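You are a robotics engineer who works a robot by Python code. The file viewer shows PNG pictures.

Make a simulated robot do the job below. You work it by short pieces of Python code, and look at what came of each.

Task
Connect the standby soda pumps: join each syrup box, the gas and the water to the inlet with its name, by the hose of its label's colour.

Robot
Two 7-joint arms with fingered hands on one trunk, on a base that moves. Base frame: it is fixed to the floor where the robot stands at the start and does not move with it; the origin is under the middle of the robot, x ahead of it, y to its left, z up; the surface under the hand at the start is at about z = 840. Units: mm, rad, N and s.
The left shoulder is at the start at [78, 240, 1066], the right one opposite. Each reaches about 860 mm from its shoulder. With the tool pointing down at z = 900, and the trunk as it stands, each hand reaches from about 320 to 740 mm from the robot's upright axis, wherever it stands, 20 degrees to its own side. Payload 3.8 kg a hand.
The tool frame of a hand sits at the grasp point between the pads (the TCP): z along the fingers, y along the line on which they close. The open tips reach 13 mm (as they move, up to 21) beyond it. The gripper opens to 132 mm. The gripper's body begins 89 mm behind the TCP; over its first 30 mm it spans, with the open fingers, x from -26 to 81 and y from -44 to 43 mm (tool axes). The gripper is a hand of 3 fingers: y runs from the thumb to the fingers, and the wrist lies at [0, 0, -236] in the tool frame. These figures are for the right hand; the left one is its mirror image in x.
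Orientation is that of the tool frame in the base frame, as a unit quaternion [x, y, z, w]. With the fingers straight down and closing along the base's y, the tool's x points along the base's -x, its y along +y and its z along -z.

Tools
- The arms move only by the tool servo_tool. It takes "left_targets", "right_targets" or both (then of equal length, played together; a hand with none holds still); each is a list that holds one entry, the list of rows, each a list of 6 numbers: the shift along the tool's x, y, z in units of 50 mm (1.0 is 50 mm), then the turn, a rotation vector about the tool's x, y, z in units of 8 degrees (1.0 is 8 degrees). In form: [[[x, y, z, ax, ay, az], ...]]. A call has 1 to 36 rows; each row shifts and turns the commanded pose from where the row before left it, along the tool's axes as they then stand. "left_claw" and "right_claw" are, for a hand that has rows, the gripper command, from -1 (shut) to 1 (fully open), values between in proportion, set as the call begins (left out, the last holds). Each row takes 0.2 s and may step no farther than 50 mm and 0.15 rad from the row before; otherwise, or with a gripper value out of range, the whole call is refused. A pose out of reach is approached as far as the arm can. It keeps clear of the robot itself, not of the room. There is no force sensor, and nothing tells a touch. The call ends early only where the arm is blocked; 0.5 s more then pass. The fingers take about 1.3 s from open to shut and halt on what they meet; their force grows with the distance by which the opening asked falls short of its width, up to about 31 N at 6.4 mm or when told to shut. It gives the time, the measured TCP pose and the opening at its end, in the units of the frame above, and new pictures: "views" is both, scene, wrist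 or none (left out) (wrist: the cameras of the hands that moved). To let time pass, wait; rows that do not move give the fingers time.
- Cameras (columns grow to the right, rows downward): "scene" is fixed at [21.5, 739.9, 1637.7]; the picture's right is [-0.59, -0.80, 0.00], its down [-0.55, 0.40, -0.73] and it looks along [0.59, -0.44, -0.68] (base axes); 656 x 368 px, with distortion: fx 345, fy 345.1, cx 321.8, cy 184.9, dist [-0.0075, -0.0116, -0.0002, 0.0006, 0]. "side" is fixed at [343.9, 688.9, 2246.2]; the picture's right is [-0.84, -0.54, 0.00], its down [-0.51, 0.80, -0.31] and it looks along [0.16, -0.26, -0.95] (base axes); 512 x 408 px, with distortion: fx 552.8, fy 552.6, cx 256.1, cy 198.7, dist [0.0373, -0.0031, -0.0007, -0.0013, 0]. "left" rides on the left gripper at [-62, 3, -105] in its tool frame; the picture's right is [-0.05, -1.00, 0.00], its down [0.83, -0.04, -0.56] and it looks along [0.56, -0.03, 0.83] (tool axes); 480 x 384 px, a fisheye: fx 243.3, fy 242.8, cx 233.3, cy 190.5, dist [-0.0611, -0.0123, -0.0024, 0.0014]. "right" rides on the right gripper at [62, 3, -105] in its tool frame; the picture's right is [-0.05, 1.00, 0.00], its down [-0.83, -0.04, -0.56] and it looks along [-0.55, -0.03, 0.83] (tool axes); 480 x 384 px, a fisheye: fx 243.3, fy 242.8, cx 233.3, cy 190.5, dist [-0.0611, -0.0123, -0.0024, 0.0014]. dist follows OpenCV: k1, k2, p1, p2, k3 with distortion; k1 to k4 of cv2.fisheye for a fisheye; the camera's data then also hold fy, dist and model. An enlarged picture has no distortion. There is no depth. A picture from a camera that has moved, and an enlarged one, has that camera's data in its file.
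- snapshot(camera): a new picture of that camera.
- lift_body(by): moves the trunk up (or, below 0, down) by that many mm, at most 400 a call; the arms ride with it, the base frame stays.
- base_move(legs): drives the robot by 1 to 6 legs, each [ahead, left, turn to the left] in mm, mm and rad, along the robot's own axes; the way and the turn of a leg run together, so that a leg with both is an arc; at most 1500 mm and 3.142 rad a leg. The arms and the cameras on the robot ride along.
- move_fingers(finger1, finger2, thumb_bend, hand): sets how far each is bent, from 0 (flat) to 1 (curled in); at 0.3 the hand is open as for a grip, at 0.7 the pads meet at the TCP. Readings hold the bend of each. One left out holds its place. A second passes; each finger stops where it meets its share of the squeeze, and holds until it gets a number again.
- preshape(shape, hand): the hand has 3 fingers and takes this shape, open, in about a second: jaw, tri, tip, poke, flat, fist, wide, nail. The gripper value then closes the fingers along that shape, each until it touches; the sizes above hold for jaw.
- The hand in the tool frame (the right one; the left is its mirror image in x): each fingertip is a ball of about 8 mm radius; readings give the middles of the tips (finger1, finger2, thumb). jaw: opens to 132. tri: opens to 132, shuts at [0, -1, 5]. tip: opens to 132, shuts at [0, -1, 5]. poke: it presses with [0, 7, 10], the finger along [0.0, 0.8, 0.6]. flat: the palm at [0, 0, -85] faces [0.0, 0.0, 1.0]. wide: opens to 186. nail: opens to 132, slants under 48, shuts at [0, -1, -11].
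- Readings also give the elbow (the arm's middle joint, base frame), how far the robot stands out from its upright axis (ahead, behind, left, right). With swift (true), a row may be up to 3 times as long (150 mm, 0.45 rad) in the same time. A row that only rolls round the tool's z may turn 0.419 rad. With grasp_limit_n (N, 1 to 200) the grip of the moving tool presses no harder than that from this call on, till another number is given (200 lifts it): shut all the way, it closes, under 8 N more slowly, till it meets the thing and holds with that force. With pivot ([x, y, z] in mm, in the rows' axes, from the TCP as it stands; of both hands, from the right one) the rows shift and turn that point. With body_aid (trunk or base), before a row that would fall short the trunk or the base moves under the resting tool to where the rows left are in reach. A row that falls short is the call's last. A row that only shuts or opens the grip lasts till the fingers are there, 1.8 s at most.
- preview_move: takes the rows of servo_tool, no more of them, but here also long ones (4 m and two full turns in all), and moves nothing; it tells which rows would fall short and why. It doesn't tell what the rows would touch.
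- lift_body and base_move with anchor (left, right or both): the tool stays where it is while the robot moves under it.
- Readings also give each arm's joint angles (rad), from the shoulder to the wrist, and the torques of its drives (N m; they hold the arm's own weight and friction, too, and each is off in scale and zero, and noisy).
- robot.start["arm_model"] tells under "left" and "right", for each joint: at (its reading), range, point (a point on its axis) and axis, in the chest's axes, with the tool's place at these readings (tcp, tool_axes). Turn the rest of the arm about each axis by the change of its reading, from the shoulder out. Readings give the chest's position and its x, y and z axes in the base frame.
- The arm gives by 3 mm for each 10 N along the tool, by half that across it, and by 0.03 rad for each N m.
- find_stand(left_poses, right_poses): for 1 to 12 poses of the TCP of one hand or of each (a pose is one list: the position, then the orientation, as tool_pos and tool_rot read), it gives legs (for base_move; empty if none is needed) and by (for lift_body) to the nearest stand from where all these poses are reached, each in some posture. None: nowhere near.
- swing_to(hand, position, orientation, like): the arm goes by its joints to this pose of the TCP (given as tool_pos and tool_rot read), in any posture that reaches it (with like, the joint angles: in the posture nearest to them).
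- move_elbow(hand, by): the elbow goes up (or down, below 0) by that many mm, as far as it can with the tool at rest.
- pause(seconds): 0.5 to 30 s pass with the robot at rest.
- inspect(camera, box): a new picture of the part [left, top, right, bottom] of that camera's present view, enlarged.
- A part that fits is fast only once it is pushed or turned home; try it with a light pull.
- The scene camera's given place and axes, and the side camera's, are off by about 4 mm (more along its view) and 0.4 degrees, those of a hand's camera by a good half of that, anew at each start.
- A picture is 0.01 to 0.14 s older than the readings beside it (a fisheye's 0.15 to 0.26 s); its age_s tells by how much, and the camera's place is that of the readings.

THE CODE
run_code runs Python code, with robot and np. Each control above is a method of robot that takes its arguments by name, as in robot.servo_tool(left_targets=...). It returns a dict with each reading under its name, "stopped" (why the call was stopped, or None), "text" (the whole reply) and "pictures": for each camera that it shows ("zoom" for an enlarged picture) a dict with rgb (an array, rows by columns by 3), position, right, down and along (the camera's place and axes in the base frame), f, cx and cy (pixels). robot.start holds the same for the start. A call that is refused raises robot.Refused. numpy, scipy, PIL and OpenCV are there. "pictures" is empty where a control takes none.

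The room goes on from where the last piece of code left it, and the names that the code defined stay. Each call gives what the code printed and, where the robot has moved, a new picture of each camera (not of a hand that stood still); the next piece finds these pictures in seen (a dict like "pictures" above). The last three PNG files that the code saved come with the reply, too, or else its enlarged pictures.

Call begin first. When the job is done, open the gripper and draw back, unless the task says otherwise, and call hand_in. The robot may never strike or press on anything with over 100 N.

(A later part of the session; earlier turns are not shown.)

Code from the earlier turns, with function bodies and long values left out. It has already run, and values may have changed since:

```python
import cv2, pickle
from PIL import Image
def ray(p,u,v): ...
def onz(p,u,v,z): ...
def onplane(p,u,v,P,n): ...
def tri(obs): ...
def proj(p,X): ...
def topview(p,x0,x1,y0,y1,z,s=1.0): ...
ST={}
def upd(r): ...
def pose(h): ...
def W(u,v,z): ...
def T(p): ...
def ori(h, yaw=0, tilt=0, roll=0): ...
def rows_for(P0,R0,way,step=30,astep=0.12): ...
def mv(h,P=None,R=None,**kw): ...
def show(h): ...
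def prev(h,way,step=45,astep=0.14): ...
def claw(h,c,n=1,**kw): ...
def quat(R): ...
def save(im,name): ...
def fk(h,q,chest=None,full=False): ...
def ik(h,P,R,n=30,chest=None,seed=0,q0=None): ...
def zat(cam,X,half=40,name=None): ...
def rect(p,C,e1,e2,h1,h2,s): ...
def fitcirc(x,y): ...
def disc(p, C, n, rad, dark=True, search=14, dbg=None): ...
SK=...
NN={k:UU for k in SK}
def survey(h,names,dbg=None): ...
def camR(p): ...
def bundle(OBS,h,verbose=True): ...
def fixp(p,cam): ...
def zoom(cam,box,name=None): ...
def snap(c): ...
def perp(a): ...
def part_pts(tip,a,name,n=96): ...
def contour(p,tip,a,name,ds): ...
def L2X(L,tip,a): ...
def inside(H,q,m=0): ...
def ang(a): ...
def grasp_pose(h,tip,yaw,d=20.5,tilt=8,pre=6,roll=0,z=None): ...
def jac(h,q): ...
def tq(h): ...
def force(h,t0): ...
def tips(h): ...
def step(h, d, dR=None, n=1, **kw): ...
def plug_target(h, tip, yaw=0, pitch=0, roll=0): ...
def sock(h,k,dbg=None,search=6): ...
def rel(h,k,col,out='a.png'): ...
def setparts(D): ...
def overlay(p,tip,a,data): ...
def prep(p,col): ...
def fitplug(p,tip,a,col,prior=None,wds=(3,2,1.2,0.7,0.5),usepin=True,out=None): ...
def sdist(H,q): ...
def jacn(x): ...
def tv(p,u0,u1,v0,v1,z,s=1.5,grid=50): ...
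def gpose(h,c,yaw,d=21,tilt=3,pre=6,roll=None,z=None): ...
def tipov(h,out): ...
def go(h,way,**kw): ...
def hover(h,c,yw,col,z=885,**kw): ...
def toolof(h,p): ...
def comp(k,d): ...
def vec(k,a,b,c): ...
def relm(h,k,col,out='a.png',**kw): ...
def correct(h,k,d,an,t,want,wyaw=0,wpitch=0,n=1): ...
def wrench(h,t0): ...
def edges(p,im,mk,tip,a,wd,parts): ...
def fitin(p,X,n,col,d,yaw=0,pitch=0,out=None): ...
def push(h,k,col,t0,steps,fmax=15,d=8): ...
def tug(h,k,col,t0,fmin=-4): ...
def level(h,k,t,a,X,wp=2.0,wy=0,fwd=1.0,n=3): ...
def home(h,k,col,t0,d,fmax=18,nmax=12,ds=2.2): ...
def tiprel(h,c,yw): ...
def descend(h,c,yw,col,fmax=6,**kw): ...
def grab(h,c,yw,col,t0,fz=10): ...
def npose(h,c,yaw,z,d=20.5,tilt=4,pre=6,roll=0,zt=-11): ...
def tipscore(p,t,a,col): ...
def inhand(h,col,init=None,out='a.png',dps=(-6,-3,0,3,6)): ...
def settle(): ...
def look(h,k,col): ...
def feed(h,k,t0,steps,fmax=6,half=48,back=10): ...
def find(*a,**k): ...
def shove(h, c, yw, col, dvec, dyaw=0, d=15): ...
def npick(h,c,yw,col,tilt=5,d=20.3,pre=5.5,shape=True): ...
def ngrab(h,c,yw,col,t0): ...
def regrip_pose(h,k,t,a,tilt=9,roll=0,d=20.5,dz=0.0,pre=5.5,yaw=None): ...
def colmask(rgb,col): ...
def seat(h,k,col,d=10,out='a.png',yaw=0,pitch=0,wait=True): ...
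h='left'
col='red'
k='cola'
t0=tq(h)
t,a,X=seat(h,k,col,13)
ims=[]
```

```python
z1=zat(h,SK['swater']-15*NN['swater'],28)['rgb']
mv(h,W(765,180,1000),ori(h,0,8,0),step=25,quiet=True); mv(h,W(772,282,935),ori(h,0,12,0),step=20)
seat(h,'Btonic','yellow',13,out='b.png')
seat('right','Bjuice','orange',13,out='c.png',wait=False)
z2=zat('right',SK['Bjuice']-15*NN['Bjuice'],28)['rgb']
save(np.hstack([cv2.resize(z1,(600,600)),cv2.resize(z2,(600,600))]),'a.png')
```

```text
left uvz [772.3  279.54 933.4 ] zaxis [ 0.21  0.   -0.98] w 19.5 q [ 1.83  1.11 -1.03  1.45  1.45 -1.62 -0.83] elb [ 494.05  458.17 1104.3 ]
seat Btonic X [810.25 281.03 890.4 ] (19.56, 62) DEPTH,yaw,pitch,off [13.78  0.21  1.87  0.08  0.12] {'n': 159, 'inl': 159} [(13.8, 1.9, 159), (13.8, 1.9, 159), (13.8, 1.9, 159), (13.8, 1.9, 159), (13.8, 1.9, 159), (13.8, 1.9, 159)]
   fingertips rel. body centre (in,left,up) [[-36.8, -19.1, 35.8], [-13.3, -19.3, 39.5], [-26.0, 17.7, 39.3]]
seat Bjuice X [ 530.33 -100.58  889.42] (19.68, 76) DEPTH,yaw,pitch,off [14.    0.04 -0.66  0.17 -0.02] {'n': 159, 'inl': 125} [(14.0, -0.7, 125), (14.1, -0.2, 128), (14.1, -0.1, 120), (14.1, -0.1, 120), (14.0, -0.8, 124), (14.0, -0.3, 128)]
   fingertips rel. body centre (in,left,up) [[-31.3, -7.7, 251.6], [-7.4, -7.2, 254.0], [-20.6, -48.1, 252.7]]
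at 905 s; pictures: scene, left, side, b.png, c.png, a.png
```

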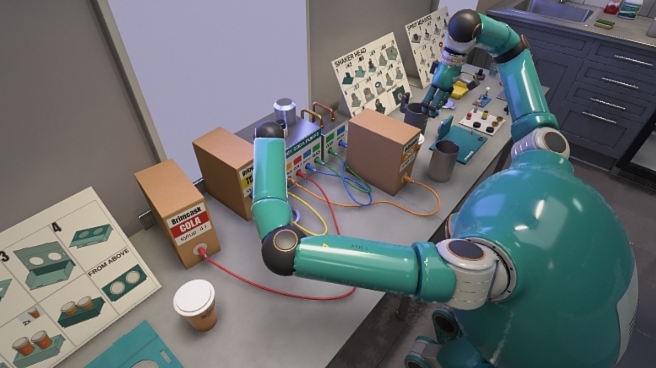

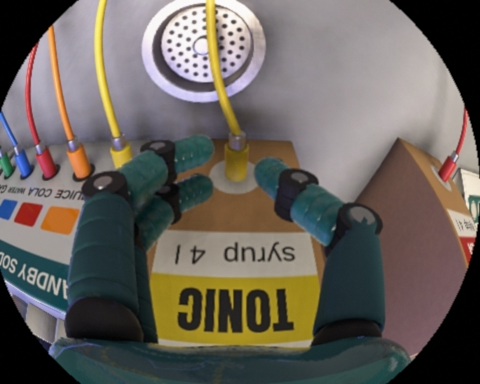

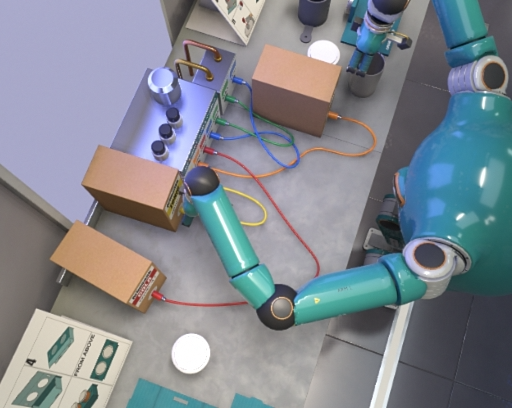

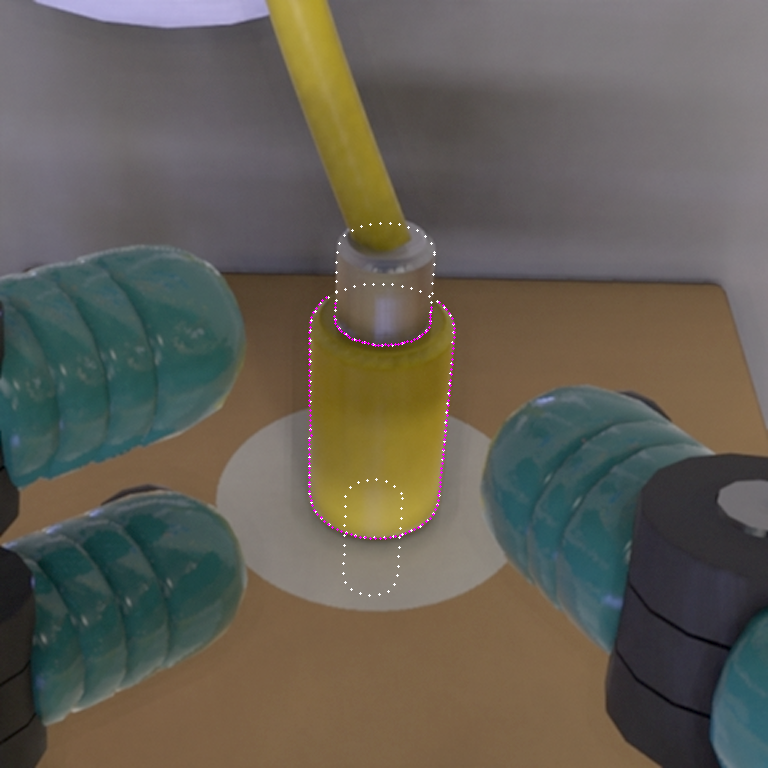

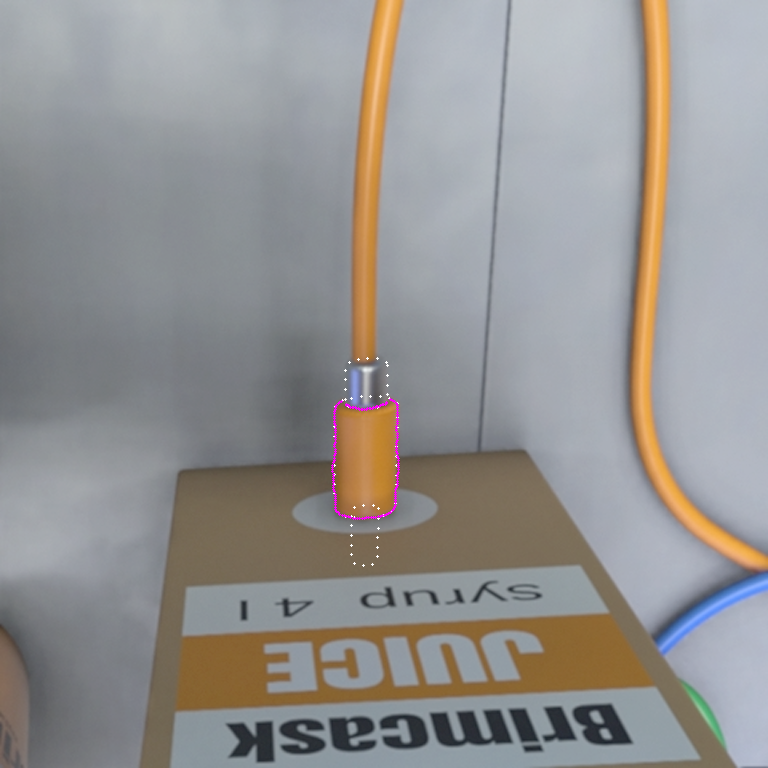

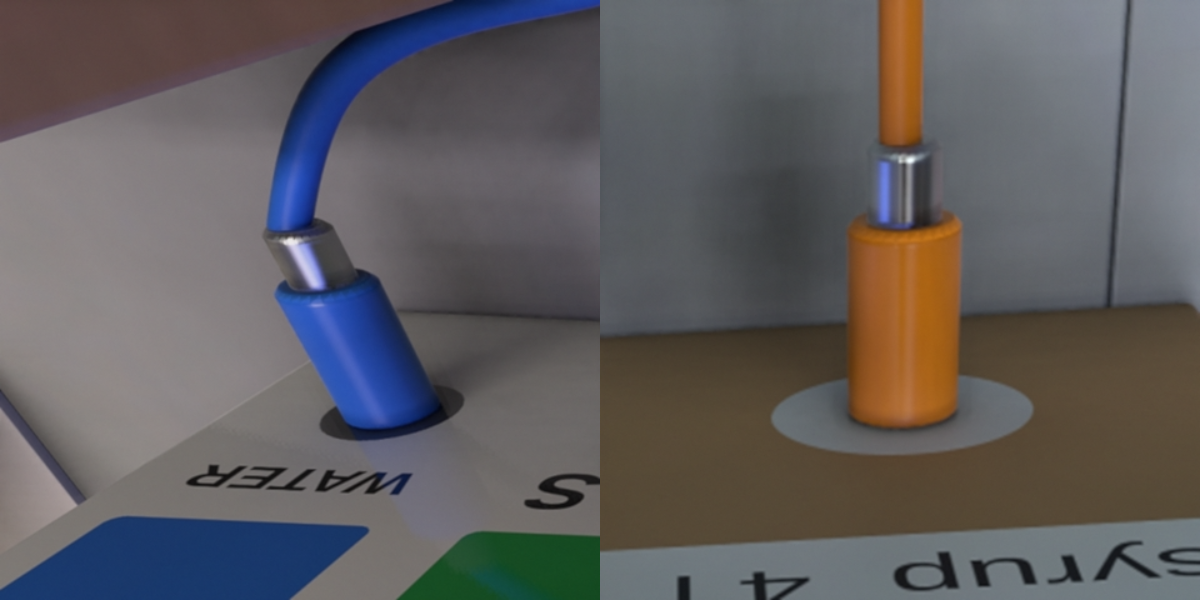

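```python
go(h,[(W(735,290,990),ori(h,0,8,0)),(W(600,380,1080),ori(h,0,5,0)),(W(510,420,1110),ori(h,0,5,0))],step=30)
claw('left',1,4,grasp_limit_n=200)
step('right',W(-25,0,30),n=2); upd(robot.preshape(shape='jaw',hand='right')); claw('right',1,3,grasp_limit_n=200)
r=upd(robot.base_move(legs=[[-120,0,0]])); print(r['stopped'])
upd(robot.pause(seconds=3))
print(T(pose('left')[0]),T(pose('right')[0]),ST['left_gripper_width'],ST['right_gripper_width'])
s0=robot.start['pictures']; 
sc=robot.snapshot(camera='scene')['pictures']['scene']; sd=robot.snapshot(camera='side')['pictures']['side']
print(list(s0))
up=lambda im,f: cv2.resize(im,None,fx=f,fy=f,interpolation=cv2.INTER_CUBIC)
save(np.vstack([up(s0['scene']['rgb'],1.8),up(sc['rgb'],1.8)]),'a.png')
if 'side' in s0: save(np.hstack([up(s0['side']['rgb'],1.6),up(sd['rgb'],1.6)]),'b.png')
zs=fixp(robot.inspect(camera='side',box=[40,20,410,380])['pictures']['zoom'],'side'); save(tv(zs,340,900,-260,640,850,1.3),'c.png')
```

```text
left uvz [ 506.99  421.45 1108.2 ] zaxis [ 0.09 -0.   -1.  ] w 19.5 q [ 1.99  1.9  -0.81  1.96  2.09 -2.   -0.84] elb [ 283.33  577.73 1186.6 ]
None
[ 387.48  421.94 1107.  ] [ 354.87 -128.06 1160.9 ] 131.4 131.5
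['scene', 'right', 'left', 'side']
at 916 s; pictures: scene, right, left, side, a.png, b.png, c.png
```

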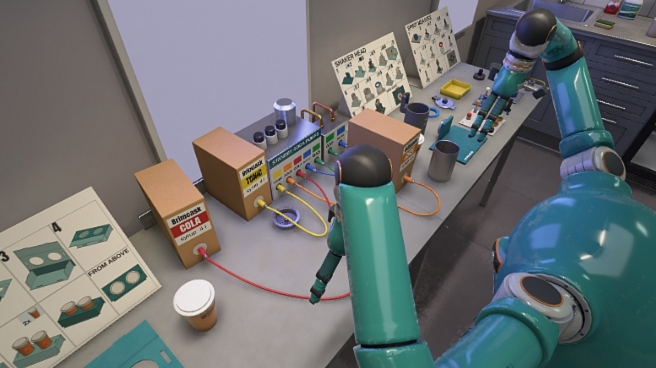

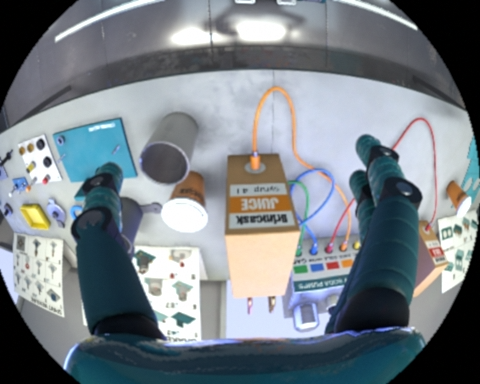

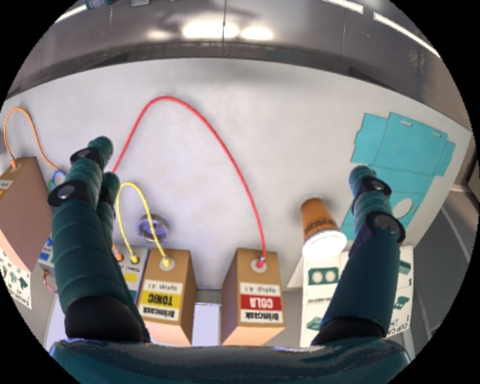

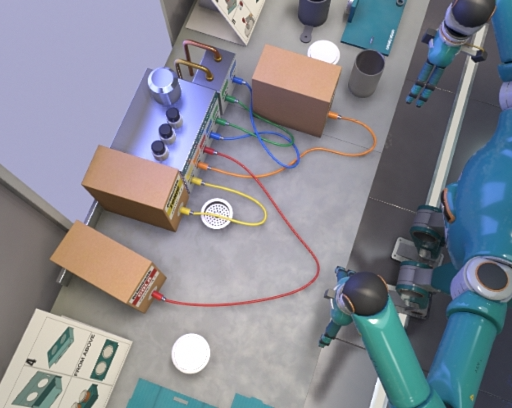

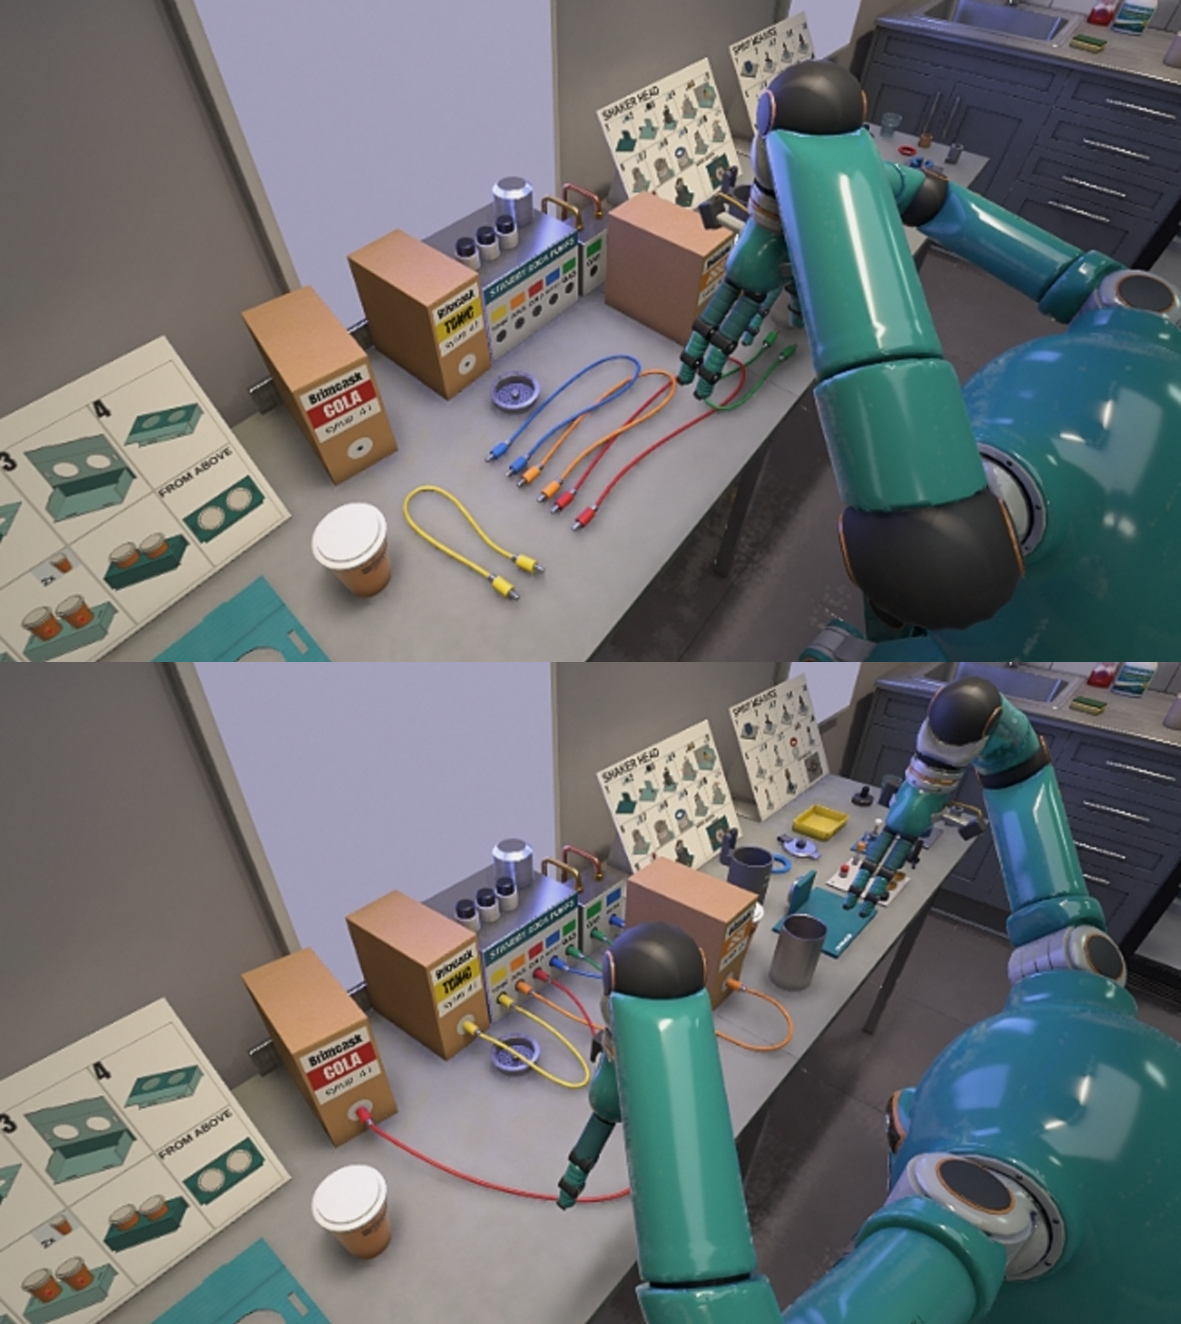

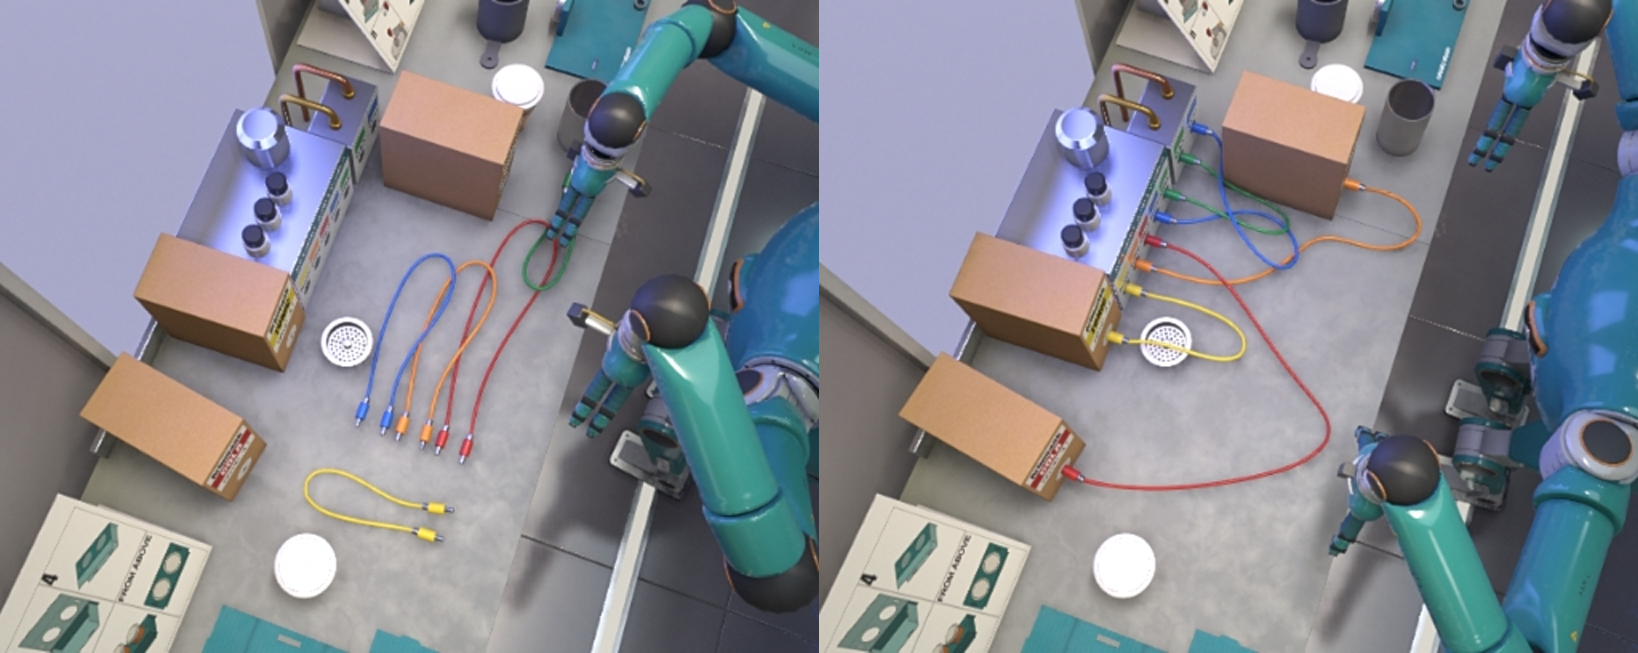

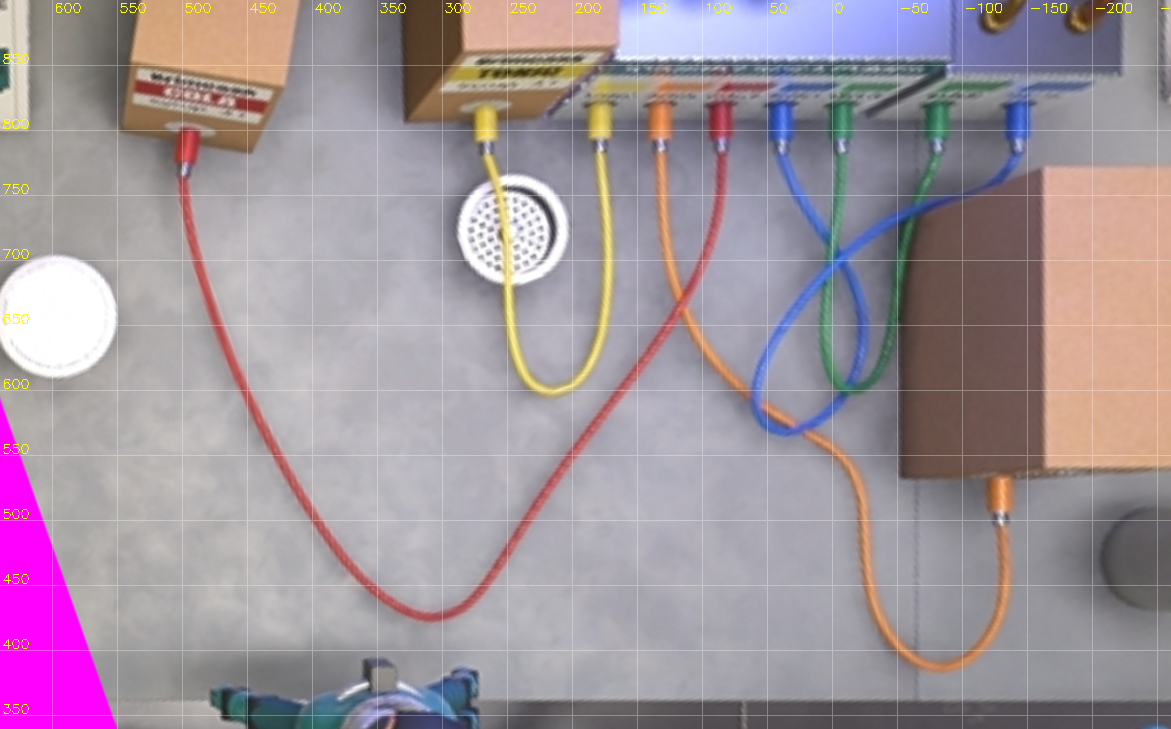

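Request:
hand_in()

```text
Handed in.
```

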